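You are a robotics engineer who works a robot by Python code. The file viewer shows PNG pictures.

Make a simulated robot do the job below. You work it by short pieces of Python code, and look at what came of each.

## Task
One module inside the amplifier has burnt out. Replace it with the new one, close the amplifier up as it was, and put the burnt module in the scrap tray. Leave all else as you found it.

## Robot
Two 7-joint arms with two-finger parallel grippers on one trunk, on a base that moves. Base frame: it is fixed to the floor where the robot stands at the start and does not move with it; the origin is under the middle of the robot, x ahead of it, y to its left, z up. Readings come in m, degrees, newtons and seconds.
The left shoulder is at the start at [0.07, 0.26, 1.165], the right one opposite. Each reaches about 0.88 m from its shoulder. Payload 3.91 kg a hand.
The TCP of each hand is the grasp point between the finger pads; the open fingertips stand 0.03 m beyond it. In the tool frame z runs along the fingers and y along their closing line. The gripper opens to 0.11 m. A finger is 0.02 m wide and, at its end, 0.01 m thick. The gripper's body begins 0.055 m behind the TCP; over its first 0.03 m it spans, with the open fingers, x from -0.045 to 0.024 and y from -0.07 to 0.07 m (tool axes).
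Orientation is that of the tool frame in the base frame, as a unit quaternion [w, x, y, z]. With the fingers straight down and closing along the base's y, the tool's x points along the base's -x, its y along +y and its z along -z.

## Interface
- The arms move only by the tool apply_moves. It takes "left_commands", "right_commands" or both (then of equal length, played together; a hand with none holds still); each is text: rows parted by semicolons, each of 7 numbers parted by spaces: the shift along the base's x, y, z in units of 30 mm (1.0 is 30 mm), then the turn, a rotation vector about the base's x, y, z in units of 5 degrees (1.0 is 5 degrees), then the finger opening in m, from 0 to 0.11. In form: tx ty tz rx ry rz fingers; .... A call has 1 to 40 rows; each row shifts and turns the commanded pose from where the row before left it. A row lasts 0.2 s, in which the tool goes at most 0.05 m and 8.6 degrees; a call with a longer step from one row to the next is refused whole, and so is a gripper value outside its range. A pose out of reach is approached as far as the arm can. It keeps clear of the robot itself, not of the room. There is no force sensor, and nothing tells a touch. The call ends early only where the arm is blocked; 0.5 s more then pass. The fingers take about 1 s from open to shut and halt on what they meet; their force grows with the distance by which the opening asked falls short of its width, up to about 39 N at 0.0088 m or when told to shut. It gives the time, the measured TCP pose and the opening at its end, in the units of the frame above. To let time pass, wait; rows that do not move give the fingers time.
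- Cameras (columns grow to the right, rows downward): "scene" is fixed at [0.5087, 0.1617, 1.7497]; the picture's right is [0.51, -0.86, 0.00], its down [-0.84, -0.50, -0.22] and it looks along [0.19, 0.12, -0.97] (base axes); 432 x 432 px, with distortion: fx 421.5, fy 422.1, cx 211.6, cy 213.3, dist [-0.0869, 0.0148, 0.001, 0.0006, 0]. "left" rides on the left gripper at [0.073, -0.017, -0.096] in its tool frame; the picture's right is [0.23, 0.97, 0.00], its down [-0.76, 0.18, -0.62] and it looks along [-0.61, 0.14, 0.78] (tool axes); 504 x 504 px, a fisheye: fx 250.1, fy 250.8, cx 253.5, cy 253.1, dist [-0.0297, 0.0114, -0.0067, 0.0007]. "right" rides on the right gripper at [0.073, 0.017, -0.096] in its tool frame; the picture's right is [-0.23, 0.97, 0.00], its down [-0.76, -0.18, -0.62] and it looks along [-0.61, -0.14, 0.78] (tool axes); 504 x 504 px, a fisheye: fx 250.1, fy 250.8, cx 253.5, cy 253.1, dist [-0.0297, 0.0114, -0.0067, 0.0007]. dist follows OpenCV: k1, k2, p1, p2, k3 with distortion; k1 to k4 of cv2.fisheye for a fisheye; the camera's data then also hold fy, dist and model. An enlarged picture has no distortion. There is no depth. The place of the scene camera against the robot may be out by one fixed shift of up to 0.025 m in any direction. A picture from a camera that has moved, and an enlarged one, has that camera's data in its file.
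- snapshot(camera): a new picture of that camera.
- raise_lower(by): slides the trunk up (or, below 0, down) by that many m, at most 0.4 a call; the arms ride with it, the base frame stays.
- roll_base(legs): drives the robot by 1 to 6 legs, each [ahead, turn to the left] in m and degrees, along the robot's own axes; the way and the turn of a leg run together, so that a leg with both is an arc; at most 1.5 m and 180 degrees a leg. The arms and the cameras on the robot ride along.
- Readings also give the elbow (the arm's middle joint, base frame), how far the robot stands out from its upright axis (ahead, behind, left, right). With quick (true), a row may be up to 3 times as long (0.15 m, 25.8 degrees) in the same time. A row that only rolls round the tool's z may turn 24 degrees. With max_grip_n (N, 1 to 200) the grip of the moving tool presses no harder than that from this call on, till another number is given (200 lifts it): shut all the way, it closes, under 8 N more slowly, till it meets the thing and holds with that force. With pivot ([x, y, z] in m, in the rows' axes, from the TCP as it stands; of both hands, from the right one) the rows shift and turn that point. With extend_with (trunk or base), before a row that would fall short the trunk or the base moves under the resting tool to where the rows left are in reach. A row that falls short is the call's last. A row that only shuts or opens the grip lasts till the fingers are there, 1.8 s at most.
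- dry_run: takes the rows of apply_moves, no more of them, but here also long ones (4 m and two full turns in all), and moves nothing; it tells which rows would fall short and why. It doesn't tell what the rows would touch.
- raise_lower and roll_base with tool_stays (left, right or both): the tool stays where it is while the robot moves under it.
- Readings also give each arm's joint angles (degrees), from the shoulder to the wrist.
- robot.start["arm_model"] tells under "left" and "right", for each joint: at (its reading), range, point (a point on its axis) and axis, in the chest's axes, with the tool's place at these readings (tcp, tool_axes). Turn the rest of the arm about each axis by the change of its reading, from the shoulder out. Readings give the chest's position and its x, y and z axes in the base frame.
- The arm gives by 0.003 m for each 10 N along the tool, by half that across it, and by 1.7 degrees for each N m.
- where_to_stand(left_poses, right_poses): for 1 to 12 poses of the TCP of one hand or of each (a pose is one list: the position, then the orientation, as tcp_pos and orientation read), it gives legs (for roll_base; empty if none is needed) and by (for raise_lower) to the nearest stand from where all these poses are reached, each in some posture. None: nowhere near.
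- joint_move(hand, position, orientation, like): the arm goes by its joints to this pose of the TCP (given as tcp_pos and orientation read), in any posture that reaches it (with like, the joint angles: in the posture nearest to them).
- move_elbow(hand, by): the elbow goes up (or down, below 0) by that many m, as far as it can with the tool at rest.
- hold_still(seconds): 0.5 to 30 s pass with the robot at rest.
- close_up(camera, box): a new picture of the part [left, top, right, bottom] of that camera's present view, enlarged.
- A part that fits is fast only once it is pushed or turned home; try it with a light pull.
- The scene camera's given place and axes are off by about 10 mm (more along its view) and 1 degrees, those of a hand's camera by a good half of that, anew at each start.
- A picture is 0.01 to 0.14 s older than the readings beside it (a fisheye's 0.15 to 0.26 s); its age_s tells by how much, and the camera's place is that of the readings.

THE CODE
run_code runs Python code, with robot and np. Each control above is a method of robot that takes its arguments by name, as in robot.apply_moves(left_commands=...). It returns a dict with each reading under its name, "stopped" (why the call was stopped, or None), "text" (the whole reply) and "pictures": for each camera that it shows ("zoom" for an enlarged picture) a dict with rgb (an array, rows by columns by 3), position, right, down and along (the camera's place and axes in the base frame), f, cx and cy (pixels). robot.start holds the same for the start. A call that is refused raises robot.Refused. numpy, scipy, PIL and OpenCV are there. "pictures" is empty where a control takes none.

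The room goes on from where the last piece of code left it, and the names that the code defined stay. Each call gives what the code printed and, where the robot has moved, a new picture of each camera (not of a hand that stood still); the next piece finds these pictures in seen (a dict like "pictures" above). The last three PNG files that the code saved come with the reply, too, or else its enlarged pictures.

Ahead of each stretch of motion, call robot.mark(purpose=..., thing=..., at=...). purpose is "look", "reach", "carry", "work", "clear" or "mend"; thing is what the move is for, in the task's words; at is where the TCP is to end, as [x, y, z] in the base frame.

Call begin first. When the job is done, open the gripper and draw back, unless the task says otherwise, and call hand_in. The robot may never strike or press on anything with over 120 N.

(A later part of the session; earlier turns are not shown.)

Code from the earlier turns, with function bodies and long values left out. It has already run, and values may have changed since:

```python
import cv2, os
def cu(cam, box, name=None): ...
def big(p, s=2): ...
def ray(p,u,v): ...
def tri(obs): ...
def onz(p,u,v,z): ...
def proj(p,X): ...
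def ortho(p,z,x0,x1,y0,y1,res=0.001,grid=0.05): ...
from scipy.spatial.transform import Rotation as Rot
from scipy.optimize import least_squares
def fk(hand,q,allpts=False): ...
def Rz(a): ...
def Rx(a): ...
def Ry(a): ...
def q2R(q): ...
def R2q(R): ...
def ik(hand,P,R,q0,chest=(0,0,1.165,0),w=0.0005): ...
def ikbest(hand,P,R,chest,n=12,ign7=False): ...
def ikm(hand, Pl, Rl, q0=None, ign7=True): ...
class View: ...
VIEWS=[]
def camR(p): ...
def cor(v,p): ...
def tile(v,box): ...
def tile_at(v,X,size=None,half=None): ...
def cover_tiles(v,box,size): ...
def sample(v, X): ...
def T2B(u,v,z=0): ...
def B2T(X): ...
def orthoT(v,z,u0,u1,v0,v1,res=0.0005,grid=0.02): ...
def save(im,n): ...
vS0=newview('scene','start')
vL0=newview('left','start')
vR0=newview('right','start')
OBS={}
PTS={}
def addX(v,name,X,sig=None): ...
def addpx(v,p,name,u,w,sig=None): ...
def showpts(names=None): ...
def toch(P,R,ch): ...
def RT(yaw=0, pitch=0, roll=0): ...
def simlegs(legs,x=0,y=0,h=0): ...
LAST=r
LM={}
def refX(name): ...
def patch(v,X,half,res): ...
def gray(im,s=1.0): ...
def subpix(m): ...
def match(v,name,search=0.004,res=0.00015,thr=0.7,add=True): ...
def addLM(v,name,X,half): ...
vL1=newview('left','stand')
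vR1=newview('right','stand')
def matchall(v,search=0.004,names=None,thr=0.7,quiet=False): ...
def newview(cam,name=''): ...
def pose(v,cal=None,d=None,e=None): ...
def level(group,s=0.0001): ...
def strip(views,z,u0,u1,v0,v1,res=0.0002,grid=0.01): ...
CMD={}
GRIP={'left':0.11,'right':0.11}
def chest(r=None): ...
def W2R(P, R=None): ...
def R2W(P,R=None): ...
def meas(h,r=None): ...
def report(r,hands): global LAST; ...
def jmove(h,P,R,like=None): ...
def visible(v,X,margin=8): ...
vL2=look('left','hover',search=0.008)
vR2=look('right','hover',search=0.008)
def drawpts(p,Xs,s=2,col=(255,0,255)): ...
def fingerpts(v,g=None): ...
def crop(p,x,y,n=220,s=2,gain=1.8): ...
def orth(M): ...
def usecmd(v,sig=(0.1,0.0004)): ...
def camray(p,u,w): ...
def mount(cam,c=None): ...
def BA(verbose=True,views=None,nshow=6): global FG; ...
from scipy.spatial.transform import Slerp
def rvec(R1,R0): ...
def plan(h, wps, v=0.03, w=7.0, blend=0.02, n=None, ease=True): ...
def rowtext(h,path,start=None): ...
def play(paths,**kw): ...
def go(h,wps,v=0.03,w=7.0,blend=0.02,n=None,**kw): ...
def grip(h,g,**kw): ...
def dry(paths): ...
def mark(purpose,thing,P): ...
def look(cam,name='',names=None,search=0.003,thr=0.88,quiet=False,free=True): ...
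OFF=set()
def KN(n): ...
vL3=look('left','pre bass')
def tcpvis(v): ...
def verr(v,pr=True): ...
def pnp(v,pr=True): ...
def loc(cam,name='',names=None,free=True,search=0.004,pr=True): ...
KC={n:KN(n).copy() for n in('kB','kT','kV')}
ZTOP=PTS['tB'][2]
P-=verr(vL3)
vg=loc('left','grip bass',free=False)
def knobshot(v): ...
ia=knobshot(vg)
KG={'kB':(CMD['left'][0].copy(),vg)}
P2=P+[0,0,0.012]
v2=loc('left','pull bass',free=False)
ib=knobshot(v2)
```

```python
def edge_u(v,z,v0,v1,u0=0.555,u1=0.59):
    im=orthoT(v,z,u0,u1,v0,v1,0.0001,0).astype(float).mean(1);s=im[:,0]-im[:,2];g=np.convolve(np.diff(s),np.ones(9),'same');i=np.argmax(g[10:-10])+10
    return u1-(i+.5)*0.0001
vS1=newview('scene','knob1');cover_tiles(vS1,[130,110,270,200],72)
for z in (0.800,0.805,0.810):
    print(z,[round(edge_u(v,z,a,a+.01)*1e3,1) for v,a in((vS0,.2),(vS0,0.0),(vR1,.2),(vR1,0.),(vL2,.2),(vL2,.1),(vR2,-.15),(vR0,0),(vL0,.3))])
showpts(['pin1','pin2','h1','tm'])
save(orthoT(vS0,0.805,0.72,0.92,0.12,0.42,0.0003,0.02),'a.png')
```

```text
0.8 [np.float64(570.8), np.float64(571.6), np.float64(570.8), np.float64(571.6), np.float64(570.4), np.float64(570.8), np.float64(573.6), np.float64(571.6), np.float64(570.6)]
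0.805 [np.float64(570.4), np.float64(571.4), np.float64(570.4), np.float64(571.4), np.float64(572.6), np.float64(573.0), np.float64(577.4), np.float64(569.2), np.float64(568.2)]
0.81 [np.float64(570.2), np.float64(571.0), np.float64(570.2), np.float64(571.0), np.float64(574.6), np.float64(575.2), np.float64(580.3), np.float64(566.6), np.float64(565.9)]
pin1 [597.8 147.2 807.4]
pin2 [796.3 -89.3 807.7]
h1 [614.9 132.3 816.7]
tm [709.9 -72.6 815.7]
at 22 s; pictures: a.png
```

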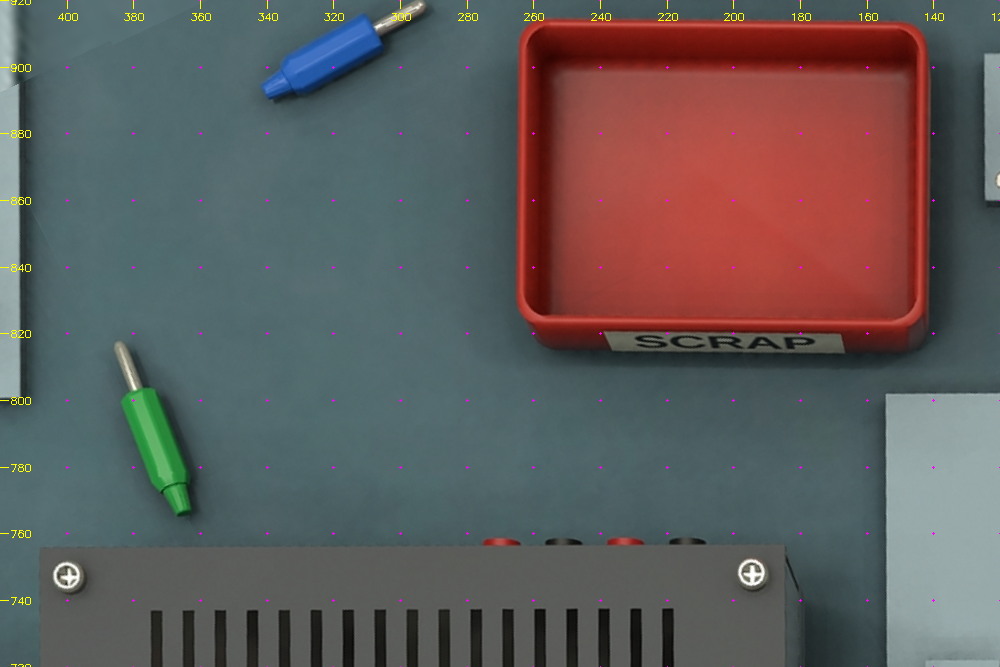

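```python
ZT=0.8015
PARK={'kB':T2B(.783,.315,.8325),'kT':T2B(.783,.262,.8325),'kV':T2B(.783,.209,.8325)}
def up(P,z): Q=np.array(P,float);Q[2]=z;return Q
P=PARK['kB'];mark('carry','bass knob',P)
path=plan('left',[(up(CMD['left'][0],.93),None,None),(up(P,.925),None,None),(up(P,.838),None,None)],v=0.03,blend=0.025)
play({'left':path})
v=newview('left','park');v.cmd=CMD['left'];usecmd(v)
ia=knobshot(v)
go('left',[(P,None,None)],n=2)
v=newview('left','park');v.cmd=CMD['left'];usecmd(v)
ib=knobshot(v);save(np.hstack([ia,ib]),'a.png')
vs=newview('scene','x');save(tile_at(vs,KC['kB'])['rgb'],'b.png')
```

```text
left t=24.9 cmdT [783. 315. 838.] err [ 2.7 -1.   0.3] rot [ 0.12  0.11 -0.16] grip 0.0208 q [89.1, 25.5, -127.3, 75.6, -53.1, 8.0, -25.7] chest z 1.2621
left t=25.8 cmdT [783.  315.  832.5] err [ 0.2  0.6 -0.3] rot [ 0.12  0.11 -0.16] grip 0.0208 q [87.1, 26.2, -124.2, 74.7, -54.9, 6.3, -27.4] chest z 1.2647
Traceback (most recent call last):
  File "code32", line 13, in <module>
    vs=newview('scene','x');save(tile_at(vs,KC['kB'])['rgb'],'b.png')
                                 ~~~~~~~^^^^^^^^^^^^^
  File "code13", line 22, in tile_at
    if size is None: size=max(N/6,2*half/np.linalg.norm(np.array(X)-q['position'])*q['f'])
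                                  ~^~~~~
TypeError: unsupported operand type(s) for *: 'int' and 'NoneType'
at 26 s; pictures: scene, left, a.png
```

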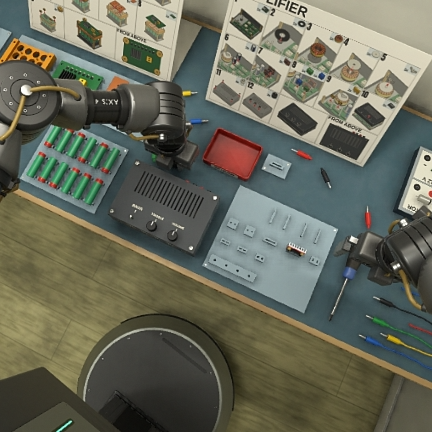

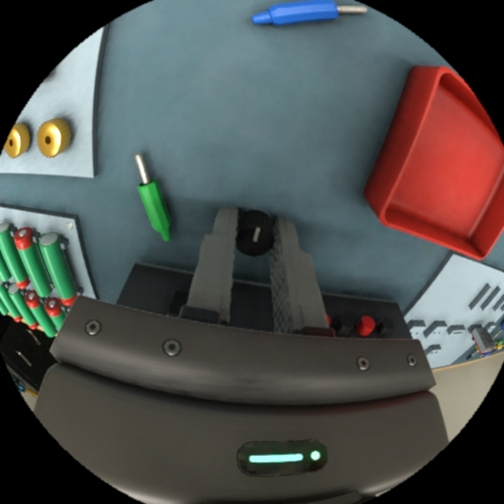

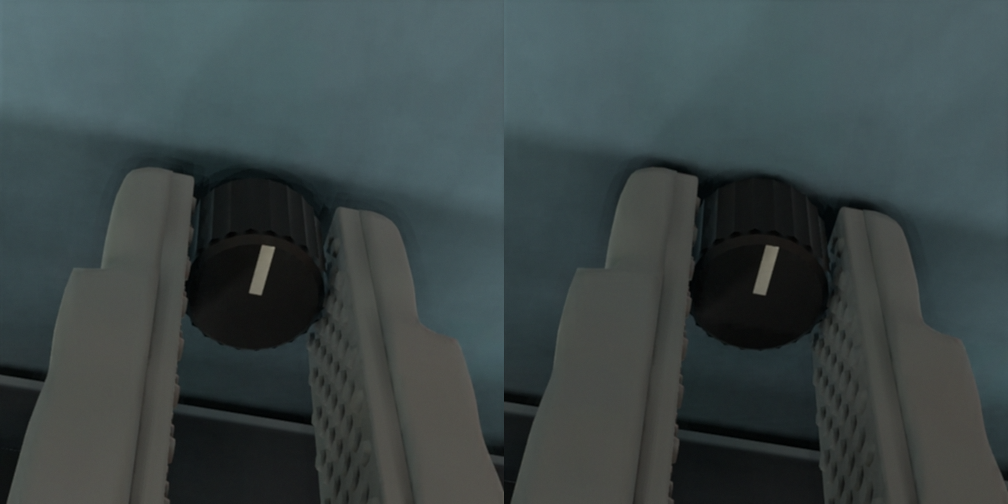

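```python
_ta=tile_at
def tile_at(v,X,size=None,half=0): return _ta(v,X,size,half)
def hv(cam,name=''):
    v=newview(cam,name);v.cmd=(CMD[cam][0].copy(),CMD[cam][1].copy());v.grip=LAST[cam+'_grip_width'];usecmd(v,(0.35,0.0007));return v
mark('clear','bass knob',CMD['left'][0])
grip('left',0.034)
v=hv('left');ic=knobshot(v);save(np.hstack([ib,ic]),'a.png')
vs=newview('scene','x');save(cv2.resize(tile_at(vs,KC['kB'])['rgb'],None,fx=2,fy=2,interpolation=cv2.INTER_CUBIC),'b.png')
```

```text
left t=26.5 cmdT [783.  315.  832.5] err [ 0.1  0.5 -0.6] rot [ 0.12  0.11 -0.16] grip 0.0339 q [87.1, 26.2, -124.3, 74.6, -54.9, 6.4, -27.4] chest z 1.2647
at 27 s; pictures: scene, left, a.png, b.png
```

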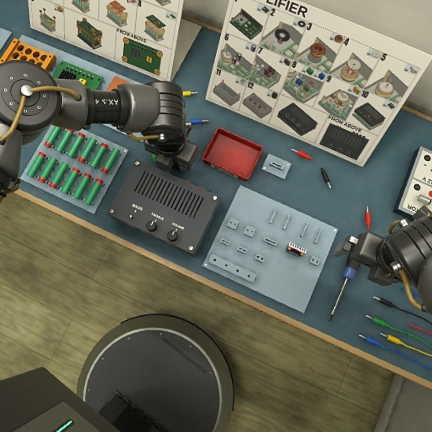

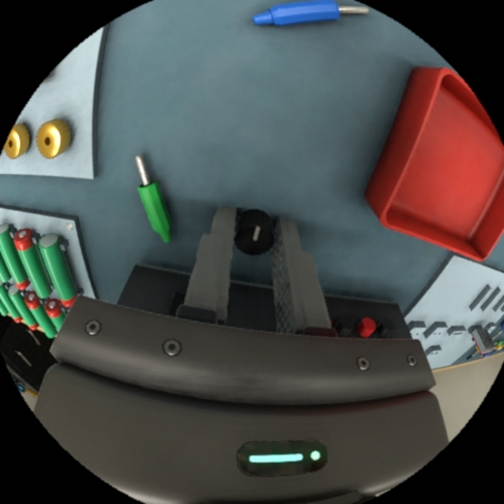

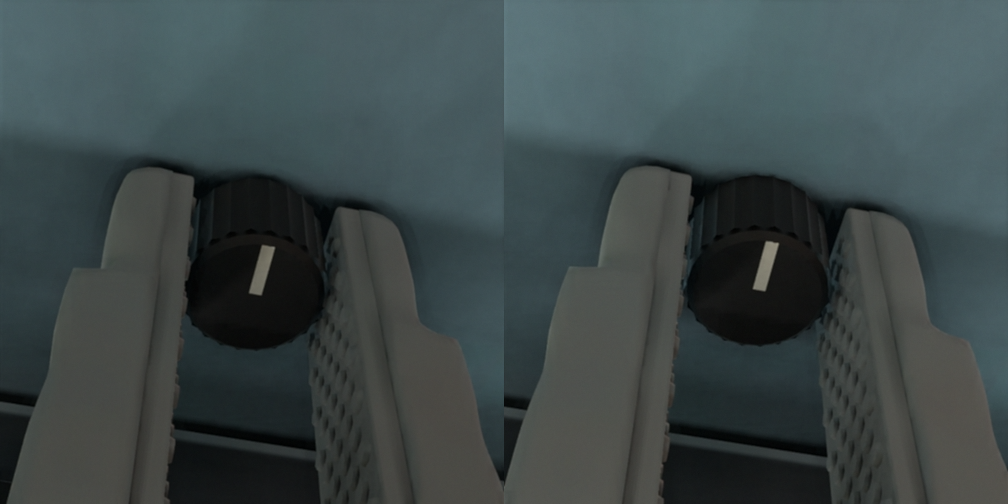

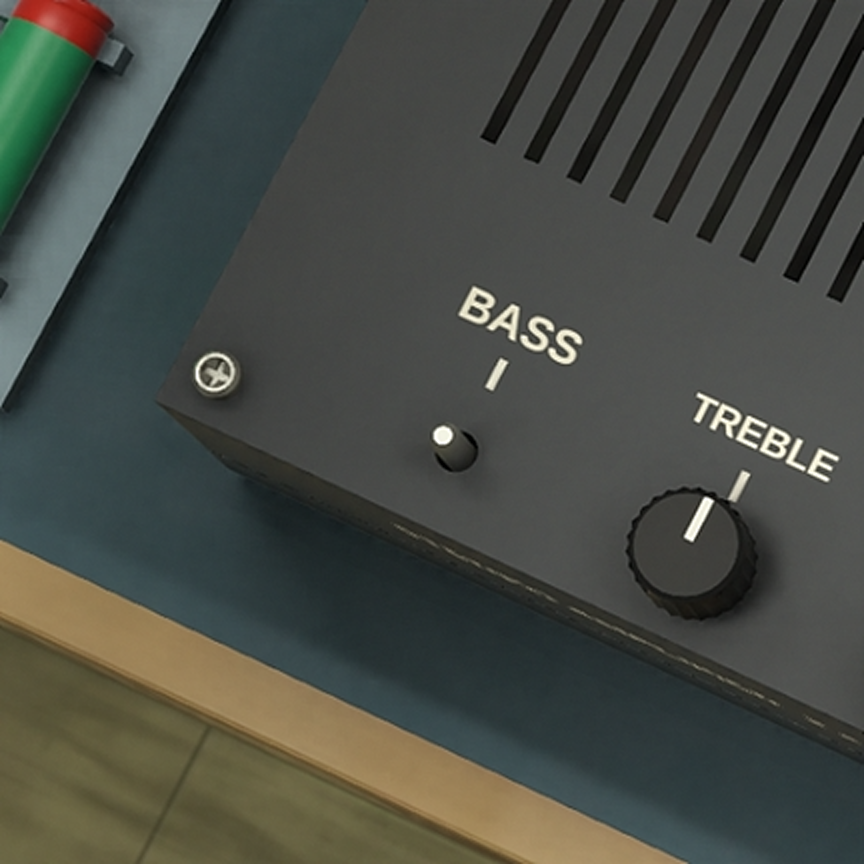

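```python
v=hv('left');id_=knobshot(v);print(v.full['age_s'])
r=robot.snapshot(camera='left');print(r['text'])
save(np.hstack([ic,id_]),'a.png')
```

```text
0.213
taken
at 27 s; pictures: a.png
```

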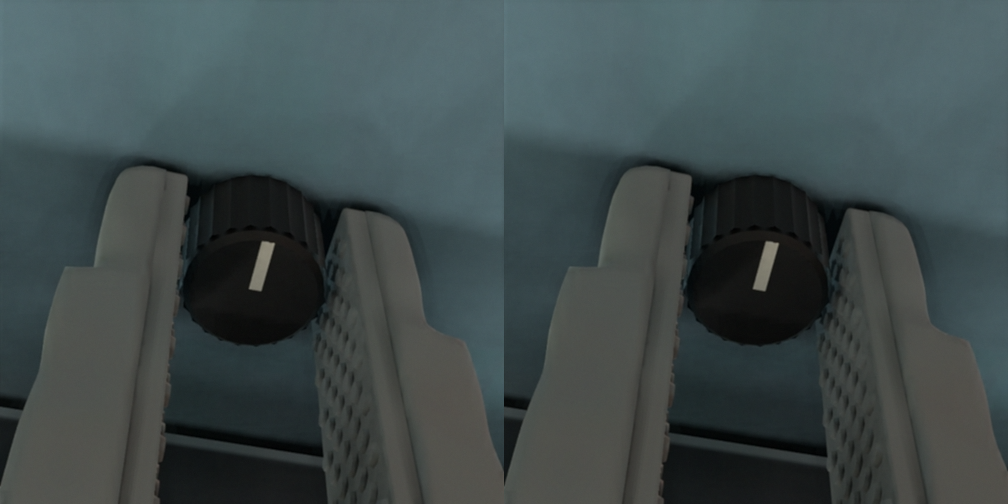

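```python
def settle():
    global LAST
    LAST=robot.hold_still(seconds=0.5)
KG['kB']=(KG['kB'][0],vg)
def knob_off(n,word):
    P=KC[n].copy();P[2]=KG['kB'][0][2];P+=T2B(0,-0.0003,0)
    mark('reach',word,P)
    go('left',[(up(CMD['left'][0],.925),None,None),(up(P,.935),None,None),(P,None,None)],v=0.03,blend=0.02)
    grip('left',0.0)
    v=loc('left','grip '+n,free=False);KG[n]=(P.copy(),v);OFF.add(n);ia=knobshot(v)
    mark('work',word,up(P,P[2]+.014))
    go('left',[(up(P,P[2]+.014),None,None)],n=4)
    Q=PARK[n]-[0,0,.001];mark('carry',word,Q)
    go('left',[(up(P,.93),None,None),(up(Q,.925),None,None),(up(Q,.84),None,None),(Q,None,None)],v=0.03,blend=0.025)
    ib=knobshot(hv('left'));save(np.hstack([ia,ib]),'a.png')
knob_off('kT','treble knob')
```

```text
left t=29.6 cmdT [616.4 283.  897.3] err [0.9 0.7 1. ] rot [ 0.12  0.11 -0.16] grip 0.0339 q [93.5, 31.2, -119.3, 119.3, -64.2, -10.4, 6.3] chest z 1.2643
left t=30.4 cmdT [616.4 283.  897.3] err [1.5 0.1 0.4] rot [ 0.12  0.11 -0.16] grip 0.0209 q [93.5, 31.2, -119.4, 119.3, -64.2, -10.4, 6.3] chest z 1.264
pnp n 15 rms 0.30 view 17 grip kT true tcpT [618.5 283.1 898.4] err [2.12 0.13 1.1 ] rot [ 0.13 -0.22 -0.27]
left t=31.6 cmdT [616.4 283.  911.3] err [-0.3  0.5  0.7] rot [ 0.12  0.11 -0.16] grip 0.0209 q [95.1, 31.6, -118.6, 120.9, -65.2, -9.1, 7.6] chest z 1.264
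left t=34.4 cmdT [783.  262.  831.5] err [ 1.3 -0.2 -0.8] rot [ 0.12  0.11 -0.16] grip 0.0209 q [85.5, 19.6, -121.6, 70.3, -57.3, 6.6, -24.8] chest z 1.2647
at 34 s; pictures: scene, left, a.png
```

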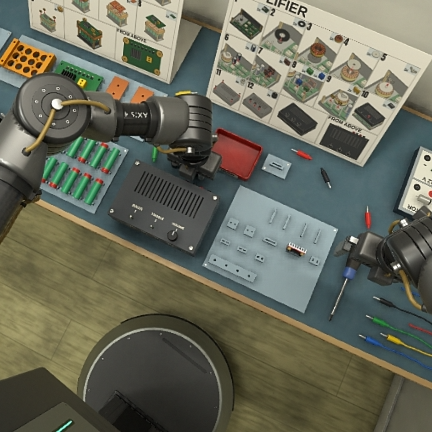

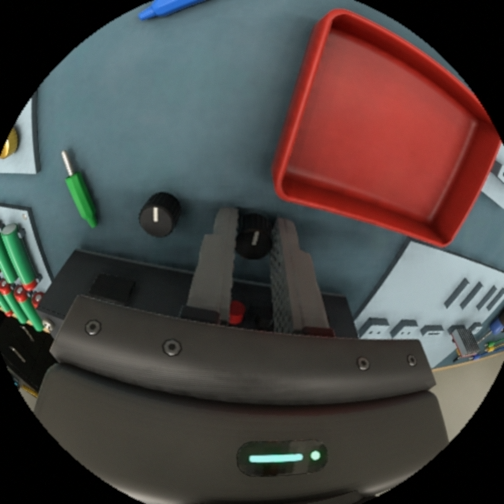

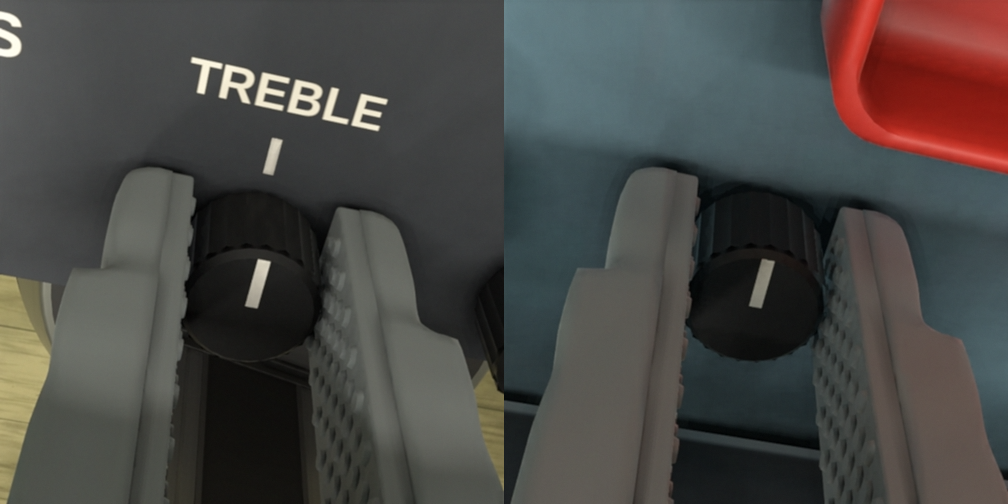

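```python
mark('clear','treble knob',CMD['left'][0])
grip('left',0.034)
knob_off('kV','volume knob')
```

```text
left t=35.0 cmdT [783.  262.  831.5] err [ 1.4 -0.2 -1.1] rot [ 0.12  0.11 -0.16] grip 0.034 q [85.4, 19.6, -121.6, 70.3, -57.2, 6.6, -24.8] chest z 1.2647
left t=38.1 cmdT [616.6 233.  897.3] err [-0.7 -1.1 -1.7] rot [ 0.12  0.11 -0.16] grip 0.034 q [92.2, 23.7, -117.1, 115.5, -65.2, -9.1, 10.8] chest z 1.2649
left t=38.8 cmdT [616.6 233.  897.3] err [-0.8 -0.7 -1.8] rot [ 0.11 -0.01 -0.16] grip 0.021 q [92.2, 23.7, -117.1, 115.6, -65.2, -9.1, 10.8] chest z 1.2649
pnp n 16 rms 0.23 view 19 grip kV true tcpT [617.  233.3 897.9] err [0.41 0.28 0.58] rot [ 0.07 -0.21 -0.25]
left t=40.0 cmdT [616.6 233.  911.3] err [-0.2  1.8 -0.5] rot [ 0.11 -0.01 -0.16] grip 0.021 q [93.8, 24.0, -116.3, 116.9, -66.2, -7.7, 11.8] chest z 1.2649
left t=42.9 cmdT [783.  209.  831.5] err [-1.8  0.6 -1.2] rot [ 0.12  0.11 -0.16] grip 0.021 q [84.6, 12.8, -121.3, 65.4, -58.0, 8.1, -22.1] chest z 1.2667
at 43 s; pictures: scene, left, a.png
```

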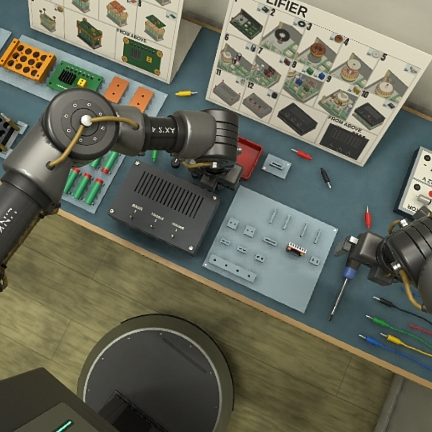

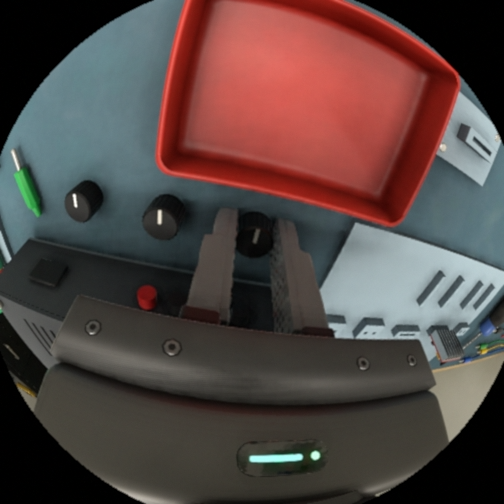

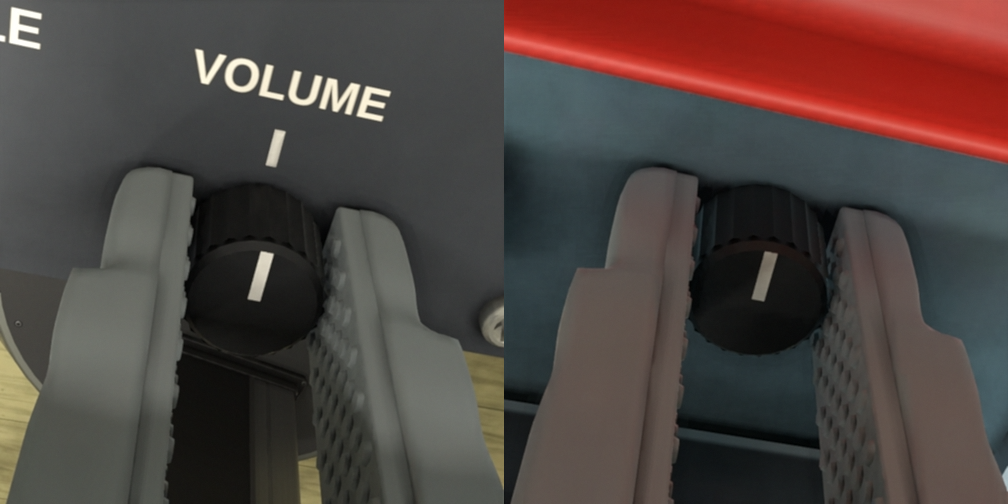

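```python
mark('clear','volume knob',CMD['left'][0])
grip('left',0.036)
for v in (vL2,): v.sig=(0.8,0.002)
for v in (vL1,vR1): v.sig=(0.5,0.0015)
for v in VIEWS:
    if v.cam=='left' and v.name.startswith(('grip','pull','pre')): v.sig=(0.2,0.0008)
vR2.sig=(0.2,0.0008)
BA();showpts(['tB','LF','RF','LR','RR','h1','h4','tm','pin1'])
cover_tiles(vR2,[215,55,310,240],84)
def axis_fit(views,z0):
    pass
save(np.hstack([orthoT(v,0.814,0.58,0.83,-0.19,-0.11,0.0003,0.02) for v in (vS0,vR2,vR1,vL0)]),'a.png')
```

```text
left t=43.4 cmdT [783.  209.  831.5] err [-1.5  0.5 -1.4] rot [ 0.12  0.11 -0.16] grip 0.0357 q [84.6, 12.7, -121.4, 65.3, -58.0, 8.1, -22.2] chest z 1.2667
rms 0.24 n 218 finger [ 9.67 55.5  29.25] frms 0.32 bad []
scene [-0.07 -0.13 -1.03] [  2.   10.8 -13.4] sd [0.11 0.1  0.08] [1.6 1.8 2.3]
left [0.17 0.06 0.16] [-0.6 -4.5  1.9] sd [0.1  0.09 0.08] [0.3 1.2 1.7]
right [ 0.38  0.52 -0.21] [-4.4  5.5  5.5] sd [0.16 0.15 0.1 ] [0.4 1.2 1.7]
epochs {0: [-0.06, -0.01, -0.1]}
 view 6 right hover [ 0.09 -0.03  0.06] [-0.1  0.3 -0.2]
 view 7 left pre bass [ 0.11  0.05 -0.16] [-0.5  0.1  0.2]
 view 8 left grip bass [-0.08 -0.02 -0.04] [-0.9  0.4  0.4]
 view 9 left pull bass [-0.02 -0.04 -0.07] [ 0.2 -0.6 -0.3]
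 view 17 left grip kT [ 0.   -0.04 -0.04] [1.4 0.2 0.6]
 view 19 left grip kV [-0.05 -0.02 -0.02] [-0.2  0.2  0. ]
tB [641.6 333.  865.5]
LF [609.4 378.7 868.9]
RF [610.4 187.2 868.8]
LR [731.1 379.6 868.8]
RR [732.2 187.7 868.8]
h1 [614.6 132.  816.4]
h4 [615.2  48.2 816.4]
tm [709.9 -73.  815.5]
pin1 [597.5 146.9 807.2]
at 43 s; pictures: scene, left, a.png
```

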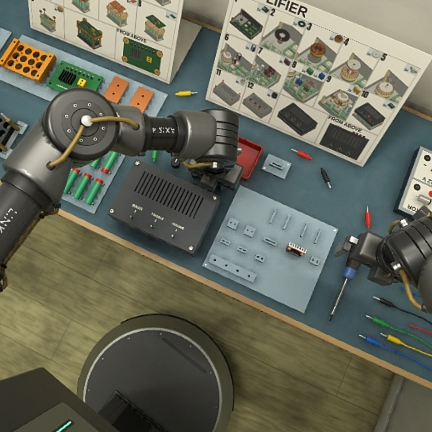

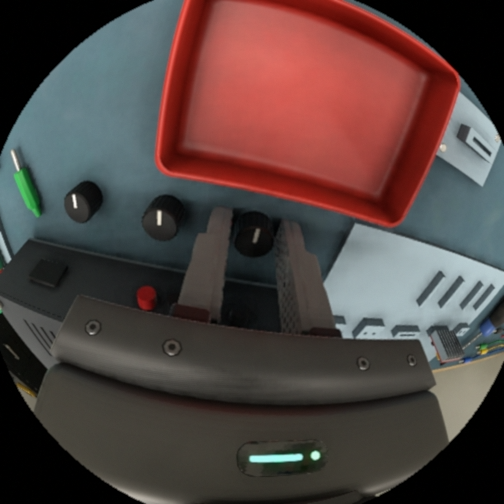

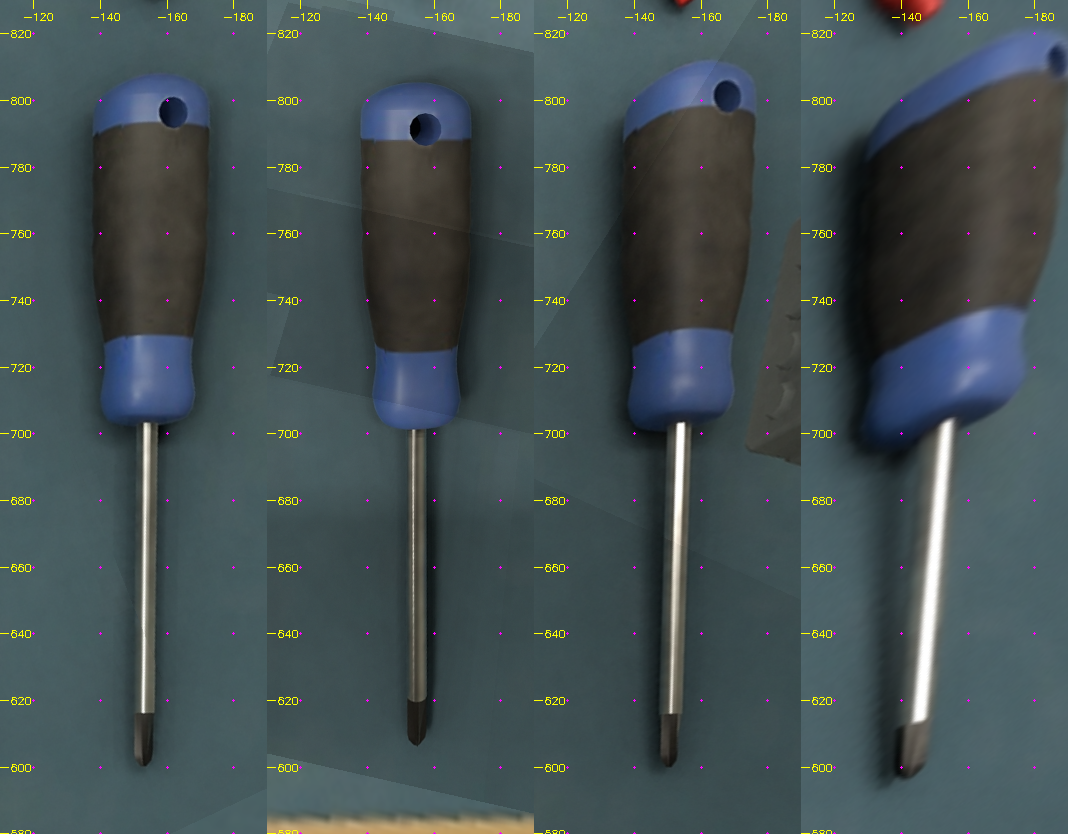

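```python
def oray(v,a,b,z,u1,v1,res):
    R,t=pose(v);X=T2B(u1-b*res,v1-a*res,z);d=X-t;return t,d/np.linalg.norm(d)
def trirays(rs):
    A=np.zeros((3,3));b=np.zeros(3)
    for o,d in rs: M=np.eye(3)-np.outer(d,d);A+=M;b+=M@o
    X=np.linalg.solve(A,b);return X,[round(1e3*np.linalg.norm(np.cross(X-o,d)),2) for o,d in rs]
W=267
for nm,pp in dict(tip=[(144,766),(416.5,745),(668.5,767),(907,776)],band=[(144.5,714),(417,700),(671,715),(915,723)],root=[(147,424),(417.5,430),(680,424),(940,421)]).items():
    X,e=trirays([oray(v,a-W*i,b,.814,.83,-.11,.0003) for i,(v,(a,b)) in enumerate(zip((vS0,vR2,vR1,vL0),pp))]);print(nm,B2T(X)*1e3,e)
p=tile_at(vR2,T2B(.61,-.155,.804));u,w=proj(cor(vR2,p),T2B(.61,-.155,.804))[0]
save(crop(p,int(u)-80,int(w)-80,160,5,1.6),'a.png')
```

```text
tip [ 601.1801 -154.9611  805.8387] [np.float64(0.43), np.float64(0.16), np.float64(0.28), np.float64(0.72)]
band [ 616.5638 -154.8157  807.6292] [np.float64(0.21), np.float64(0.5), np.float64(0.1), np.float64(0.66)]
root [ 702.7785 -154.0017  813.8369] [np.float64(0.14), np.float64(2.09), np.float64(0.13), np.float64(2.01)]
at 43 s; pictures: a.png
```

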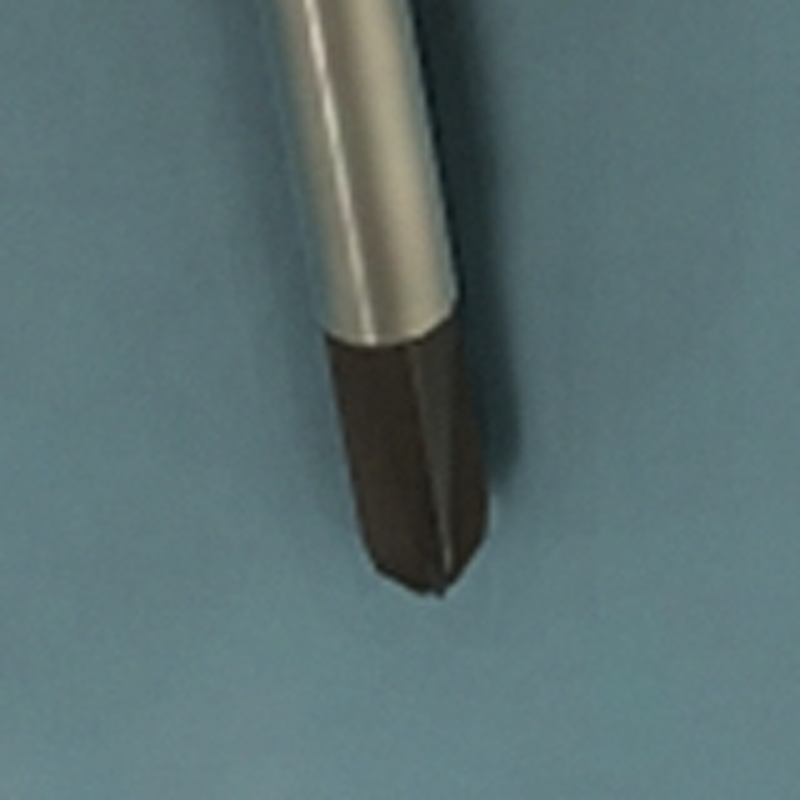

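```python
PD=T2B(.7215,-.1549,.8345)
HO=T2B(.65,.09,.97)      # point on the driver's axis level with the right hand's grasp
TILT=5.3
RH=RT(85,90-TILT)
PH=HO-RH@np.array([0,0,.0173])
pl=plan('left',[(up(CMD['left'][0],.93),None,.036),(up(HO,1.12),RT(),.06)],v=0.035,blend=0.04)
pr=plan('right',[(PD+[0,0,.04],RT(),.052),(PD,RT(),.05)],v=0.02,n=len(pl))
dry({'left':pl,'right':pr})
q=np.array(LAST['right_joint angles'])
sv=CMD['right'];CMD['right']=(PD,RT())
ph=plan('right',[(PD+[0,0,.05],RT(0,8),None),(T2B(.69,-.05,.97),RT(40,50),None),(PH,RH,None)],v=0.035,w=8)
CMD['right']=sv
for p,R,g in ph:
    q,m,e=ikm('right',*toch(p,R,chest()),q0=q,ign7=False);tip=p+R@(np.array([0,0,.0173])-.1205*np.array([np.cos(.0925),0,-np.sin(.0925)]))
    print(q.round(),round(m),round(e,5),(B2T(tip)*1e3).round())
```

```text
every row is in reach
[  86.   13. -120.   66.  -58.    7.  -45.] 26 0.0 [ 603. -155.  817.]
[  90.   17. -118.   76.  -57.    0.  -40.] 27 0.0 [ 606. -153.  836.]
[  90.   21. -116.   84.  -54.   -6.  -43.] 30 0.0 [ 607. -149.  840.]
[  90.   25. -113.   91.  -51.  -12.  -47.] 33 0.0 [ 610. -143.  841.]
[  88.   28. -109.   96.  -48.  -17.  -52.] 36 0.0 [ 614. -135.  843.]
[  86.   31. -106.  101.  -45.  -21.  -59.] 39 0.0 [ 619. -127.  845.]
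[  83.   34. -102.  105.  -41.  -24.  -67.] 39 0.0 [ 626. -117.  848.]
[ 78.  36. -97. 108. -38. -26. -76.] 36 0.0 [ 634. -106.  852.]
[ 73.  38. -91. 110. -34. -26. -86.] 34 0.0 [642. -93. 856.]
[ 69.  39. -87. 110. -30. -23. -95.] 34 0.0 [649. -77. 858.]
[  62.   39.  -80.  109.  -29.  -17. -104.] 35 0.0 [651. -55. 855.]
[  58.   39.  -77.  107.  -27.  -10. -110.] 37 0.0 [652. -33. 852.]
[  56.   37.  -76.  104.  -25.   -2. -115.] 40 0.0 [653. -10. 850.]
[  56.   36.  -78.  101.  -22.    6. -119.] 43 0.0 [654.  14. 849.]
[  57.   34.  -82.   98.  -17.   15. -122.] 46 0.0 [653.  39. 848.]
[  60.   32.  -88.   94.  -11.   24. -123.] 49 0.0 [652.  64. 848.]
[  61.   30.  -92.   91.   -7.   30. -123.] 49 0.0 [651.  81. 849.]
[  62.   29.  -94.   89.   -5.   33. -123.] 49 0.0 [650.  90. 850.]
at 43 s; pictures: scene
```

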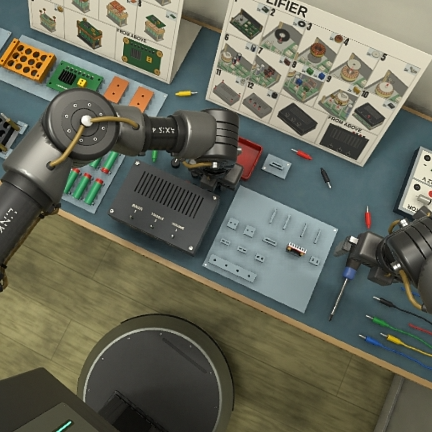

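```python
mark('reach','screwdriver',PD)
play({'left':pl,'right':pr})
settle()
vR3=loc('right','at driver')
p,R=tcpvis(vR3);save(tile_at(vR3,p+R@np.array([0,0,.02]),size=220)['rgb'],'a.png')
vL4=loc('left','standby')
```

```text
left t=46.9 cmdT [ 650.   90. 1120.] err [-0.6 -0.8 -0.8] rot [-0.11  0.12 -0.05] grip 0.06 q [119.1, 5.0, -109.4, 98.0, -69.2, 26.4, 14.3] chest z 1.2645
right t=46.9 cmdT [ 721.5 -154.9  834.5] err [ 0.5 -1.5  0.3] rot [-0.33  0.25  0.18] grip 0.0496 q [87.1, 9.3, -128.5, 61.9, -53.7, 14.6, -43.3] chest z 1.2645
pnp n 4 rms 0.30 view 21 at driver true tcpT [ 722.2 -155.5  834.8] err [ 0.72 -0.64  0.35] rot [-0.05 -0.06  0.09]
pnp n 19 rms 0.53 view 22 standby true tcpT [ 649.7   89.7 1120.3] err [-0.33 -0.33  0.27] rot [-0.19  0.01 -0.  ]
at 47 s; pictures: scene, right, left, a.png
```

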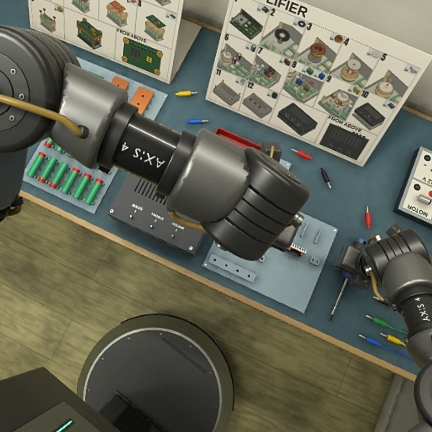

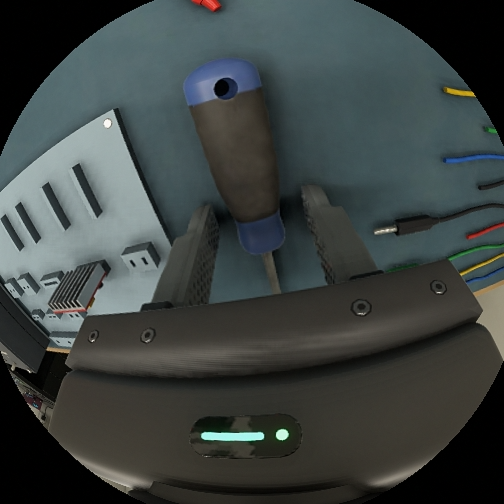

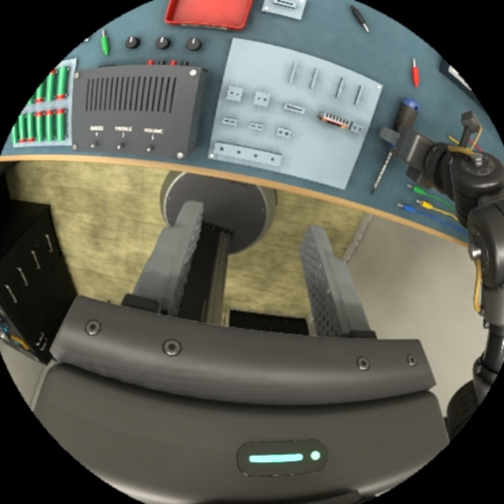

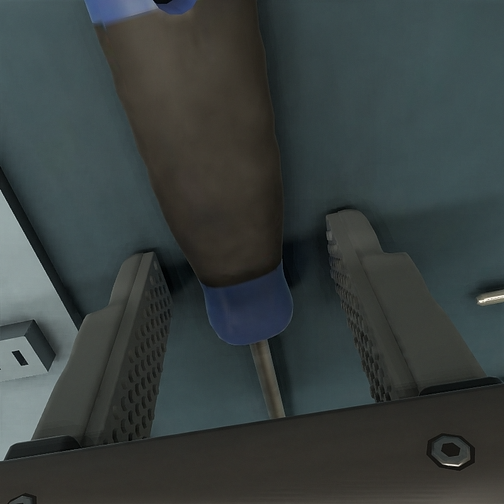

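```python
cover_tiles(vR3,[170,45,330,300],130)
grip('right',0.0)
vR4=hv('right','driver gripped');cover_tiles(vR4,[170,45,330,300],130)
ph=plan('right',[(PD+[0,0,.05],RT(0,8),None),(T2B(.69,-.05,.97),RT(40,50),None),(PH,RH,None)],v=0.035,w=7.5)
mark('carry','screwdriver',PH)
play({'right':ph});settle()
vR5=loc('right','handover');vL5=loc('left','handover')
```

```text
right t=47.9 cmdT [ 721.5 -154.9  834.5] err [ 0.6 -1.4  0.4] rot [-0.11  0.01  0.18] grip 0.0269 q [87.1, 9.5, -128.3, 62.2, -53.5, 14.3, -43.3] chest z 1.2645
right t=52.2 cmdT [648.5  72.8 971.6] err [0.1 0.1 0.3] rot [-0.22 -0.13  0.03] grip 0.0268 q [72.0, 26.1, -115.7, 88.7, 17.6, 31.6, -112.0] chest z 1.2653
pnp n 0 rms 0.00 view 24 handover true tcpT [648.5  72.8 971.6] err [-0. -0. -0.] rot [0. 0. 0.]
pnp n 17 rms 0.52 view 25 handover true tcpT [ 649.8   89.7 1120.2] err [-0.19 -0.33  0.16] rot [-0.19  0.01 -0.01]
at 53 s; pictures: scene, right, 311_zoom.png, 312_zoom.png, 313_zoom.png
```

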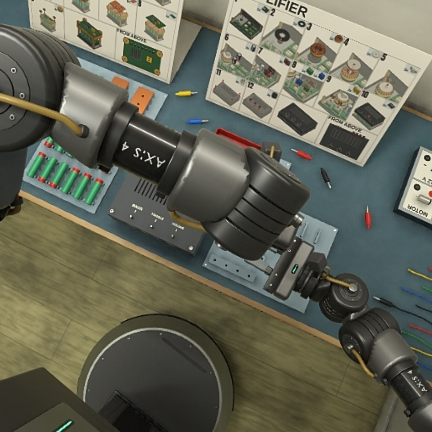

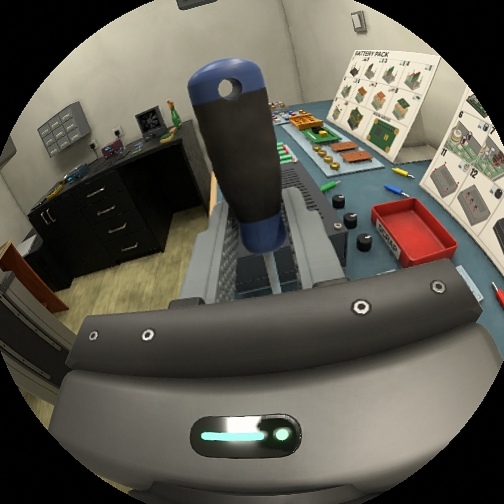

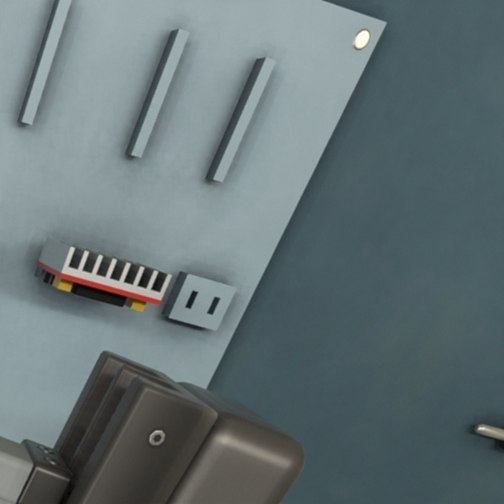

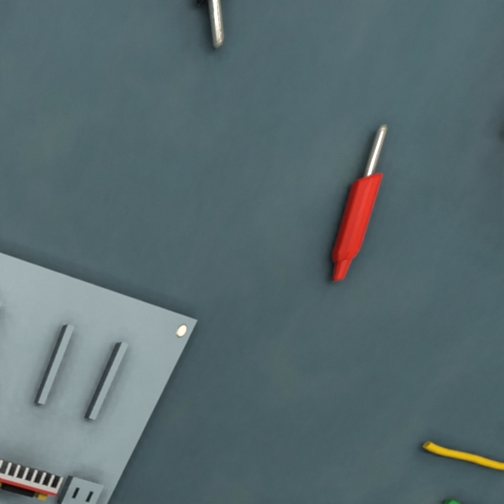

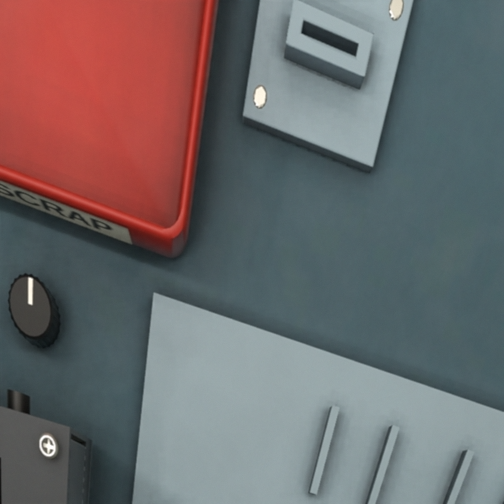

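```python
def planeview(v,O,a,s0,s1,half=0.025,res=0.00025):
    # picture on the plane through axis (O,a) that faces the camera; rows: s1..s0, columns: -half..half along e
    R,t=pose(v);e=np.cross(O-t,a);e/=np.linalg.norm(e)
    ss=np.arange(s1,s0,-res);n=int(round(half/res));ee=np.arange(-n,n+1)*res
    X=O+ss[:,None,None]*a+ee[None,:,None]*e
    return sample(v,X),ss,ee,e
def annot(im,ss,ee,step=0.01,gain=1.3):
    im=np.clip(im*float(gain),0,255).astype(np.uint8);res=ss[0]-ss[1];c=len(ee)//2
    for s in np.arange(np.ceil(ss[-1]/step)*step,ss[0],step):
        r=int(round((ss[0]-s)/res));cv2.putText(im,'%.0f'%(s*1e3),(2,r+4),0,.35,(255,255,0),1)
        for k in np.arange(-int(ee[-1]/step),int(ee[-1]/step)+1): cv2.circle(im,(c+int(round(k*step/res)),r),1,(255,0,255) if k else (0,255,0),-1)
    return im
O=HO-[0,0,.1205];a=np.array([0,0,1.])
for s in (0,.05,.1,.15,.2): tile_at(vL5,O+s*a,size=84)
for s in (.11,.15,.19): tile_at(vR5,O+s*a,size=130)
vS5=newview('scene','handover')
for s in (0,.1,.2): tile_at(vS5,O+s*a)
save(np.hstack([annot(*planeview(v,O,a,-.015,.225,.03)[:3]) for v in (vL5,vR5,vS5)]),'a.png')
save(vL5.full['rgb'],'b.png')
```

```text
at 53 s; pictures: a.png, b.png
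```

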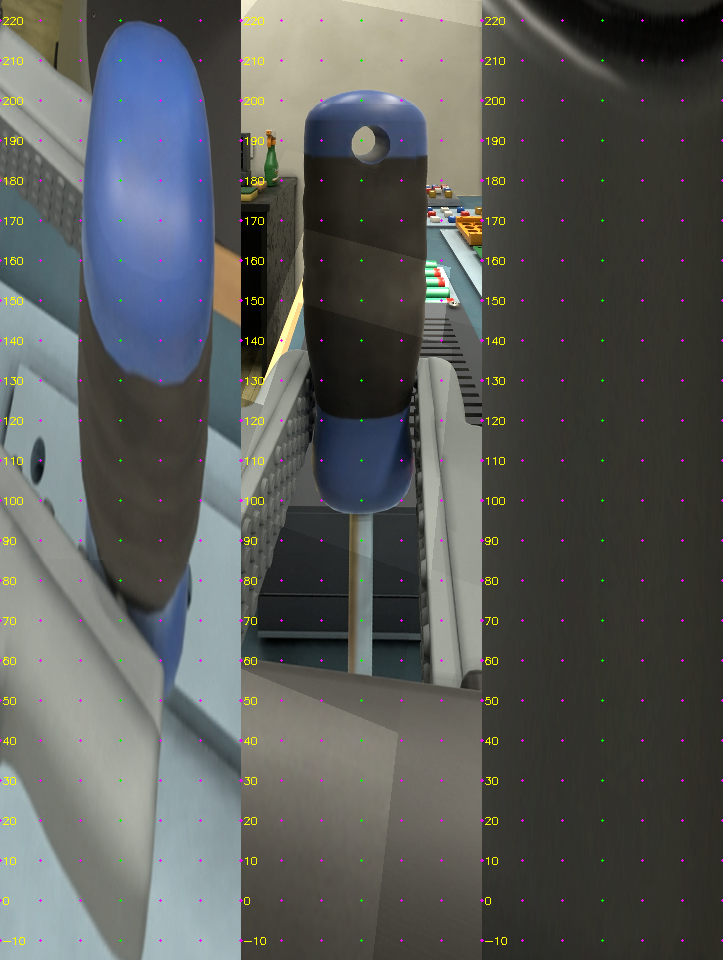

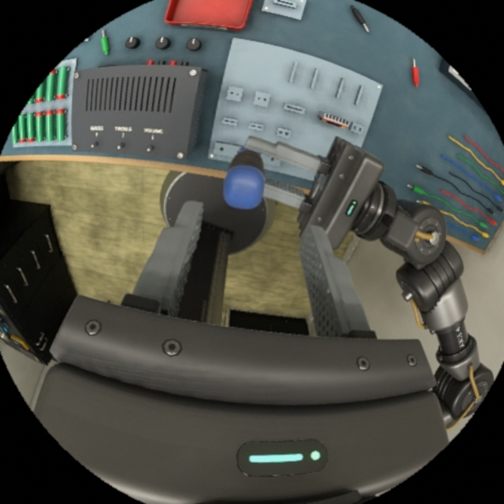

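```python
def axis_from(sets):
    # sets: list of (view,O,a,[(s,e),...]) ; returns point & direction
    N=[];D=[]
    for v,O,a,pp in sets:
        R,t=pose(v);e=np.cross(O-t,a);e/=np.linalg.norm(e)
        ds=np.array([O+s*a+q*e-t for s,q in pp]);ds/=np.linalg.norm(ds,axis=1)[:,None]
        n=np.linalg.svd(ds)[2][-1];N.append(n);D.append(n@t)
    N=np.array(N);D=np.array(D);d=np.linalg.svd(N)[2][-1];d*=np.sign(d@sets[0][2])
    p=np.linalg.lstsq(np.vstack([N,d]),np.r_[D,d@sets[0][1]],rcond=None)[0];return p,d
O2,a2=axis_from([(vL5,O,a,[(.17,.0071),(.12,.006),(.078,.0044)]),(vR5,O,a,[(.19,.0011),(.11,.0005),(.095,0.0001),(.06,-.00025)])])
print(B2T(O2)*1e3,B2T(a2),np.degrees(np.arccos(a2[2])),B2T(O2+.1205*a2)*1e3,B2T(O2+.2*a2)*1e3)
im1=annot(*planeview(vL5,O2,a2,.05,.235,.03,.0002)[:3]);im2=annot(*planeview(vR5,O2,a2,.05,.235,.03,.0002)[:3])
save(np.hstack([im1,im2]),'a.png')
c=B2T(O2+.195*a2);save(orthoT(vL5,c[2],c[0]-.03,c[0]+.03,c[1]-.03,c[1]+.03,.0001,.01),'b.png')
save(np.hstack([vR3.tiles[-3]['rgb'],vR4.tiles[0]['rgb']]) if False else np.hstack([vR3.full['rgb'][40:300,160:340],vR4.full['rgb'][40:300,160:340],vR5.full['rgb'][40:300,160:340]]).repeat(2,0).repeat(2,1),'c.png')
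```

```text
[649.2245  92.2867 849.442 ] [0.0098 0.0287 0.9995] 1.7368269790436073 [650.4079  95.7419 969.8867] [ 651.1887   98.0215 1049.3501]
at 53 s; pictures: a.png, b.png, c.png
```

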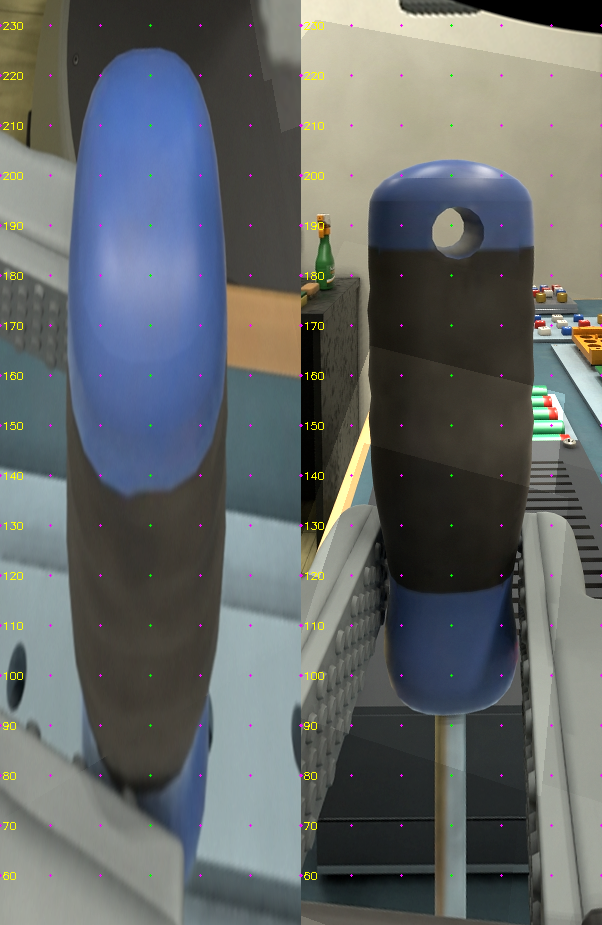

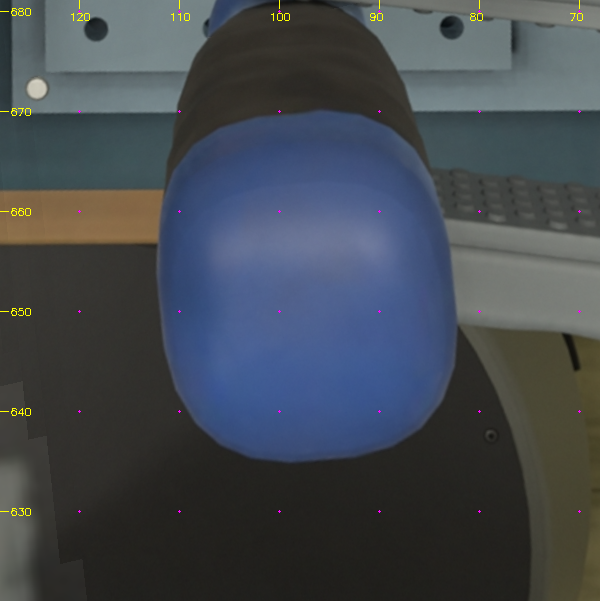

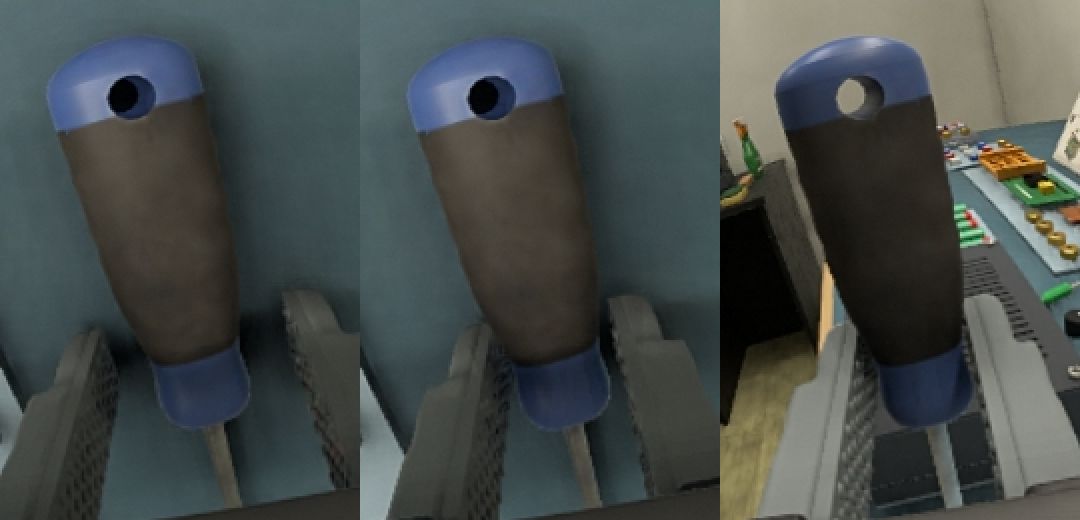

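```python
def alignz(R,a):
    z=R[:,2];k=np.cross(z,a);return Rot.from_rotvec(k/max(np.linalg.norm(k),1e-12)*np.arcsin(np.linalg.norm(k))).as_matrix()@R
RL=alignz(RT(7),-a2);PLh=O2+a2*.168-vL5.err
mark('reach','screwdriver',PLh)
go('left',[(PLh+a2*.075,RL,.052),(PLh,RL,.048)],v=0.025);settle()
vL6=loc('left','at handle')
for s in (0,.05,.1,.15): tile_at(vL6,O2+s*a2,size=84 if s<.07 else 150)
vR6=hv('right','left at handle')
for s in (.11,.15,.19): tile_at(vR6,O2+s*a2,size=170)
save(np.hstack([annot(*planeview(v,O2,a2,-.01,.225,.045)[:3]) for v in (vL6,vR6)]),'a.png')
```

```text
left t=54.5 cmdT [ 651.1   97.4 1017.2] err [-0.3  0.6 -0.7] rot [-0.19 -0.11 -0.14] grip 0.0478 q [106.8, 6.6, -112.7, 99.8, -65.0, 12.9, 21.3] chest z 1.2653
pnp n 14 rms 0.60 view 27 at handle true tcpT [ 652.3   98.7 1016. ] err [ 1.22  1.23 -1.22] rot [-0.08 -0.2  -0.09]
at 55 s; pictures: scene, left, a.png
```

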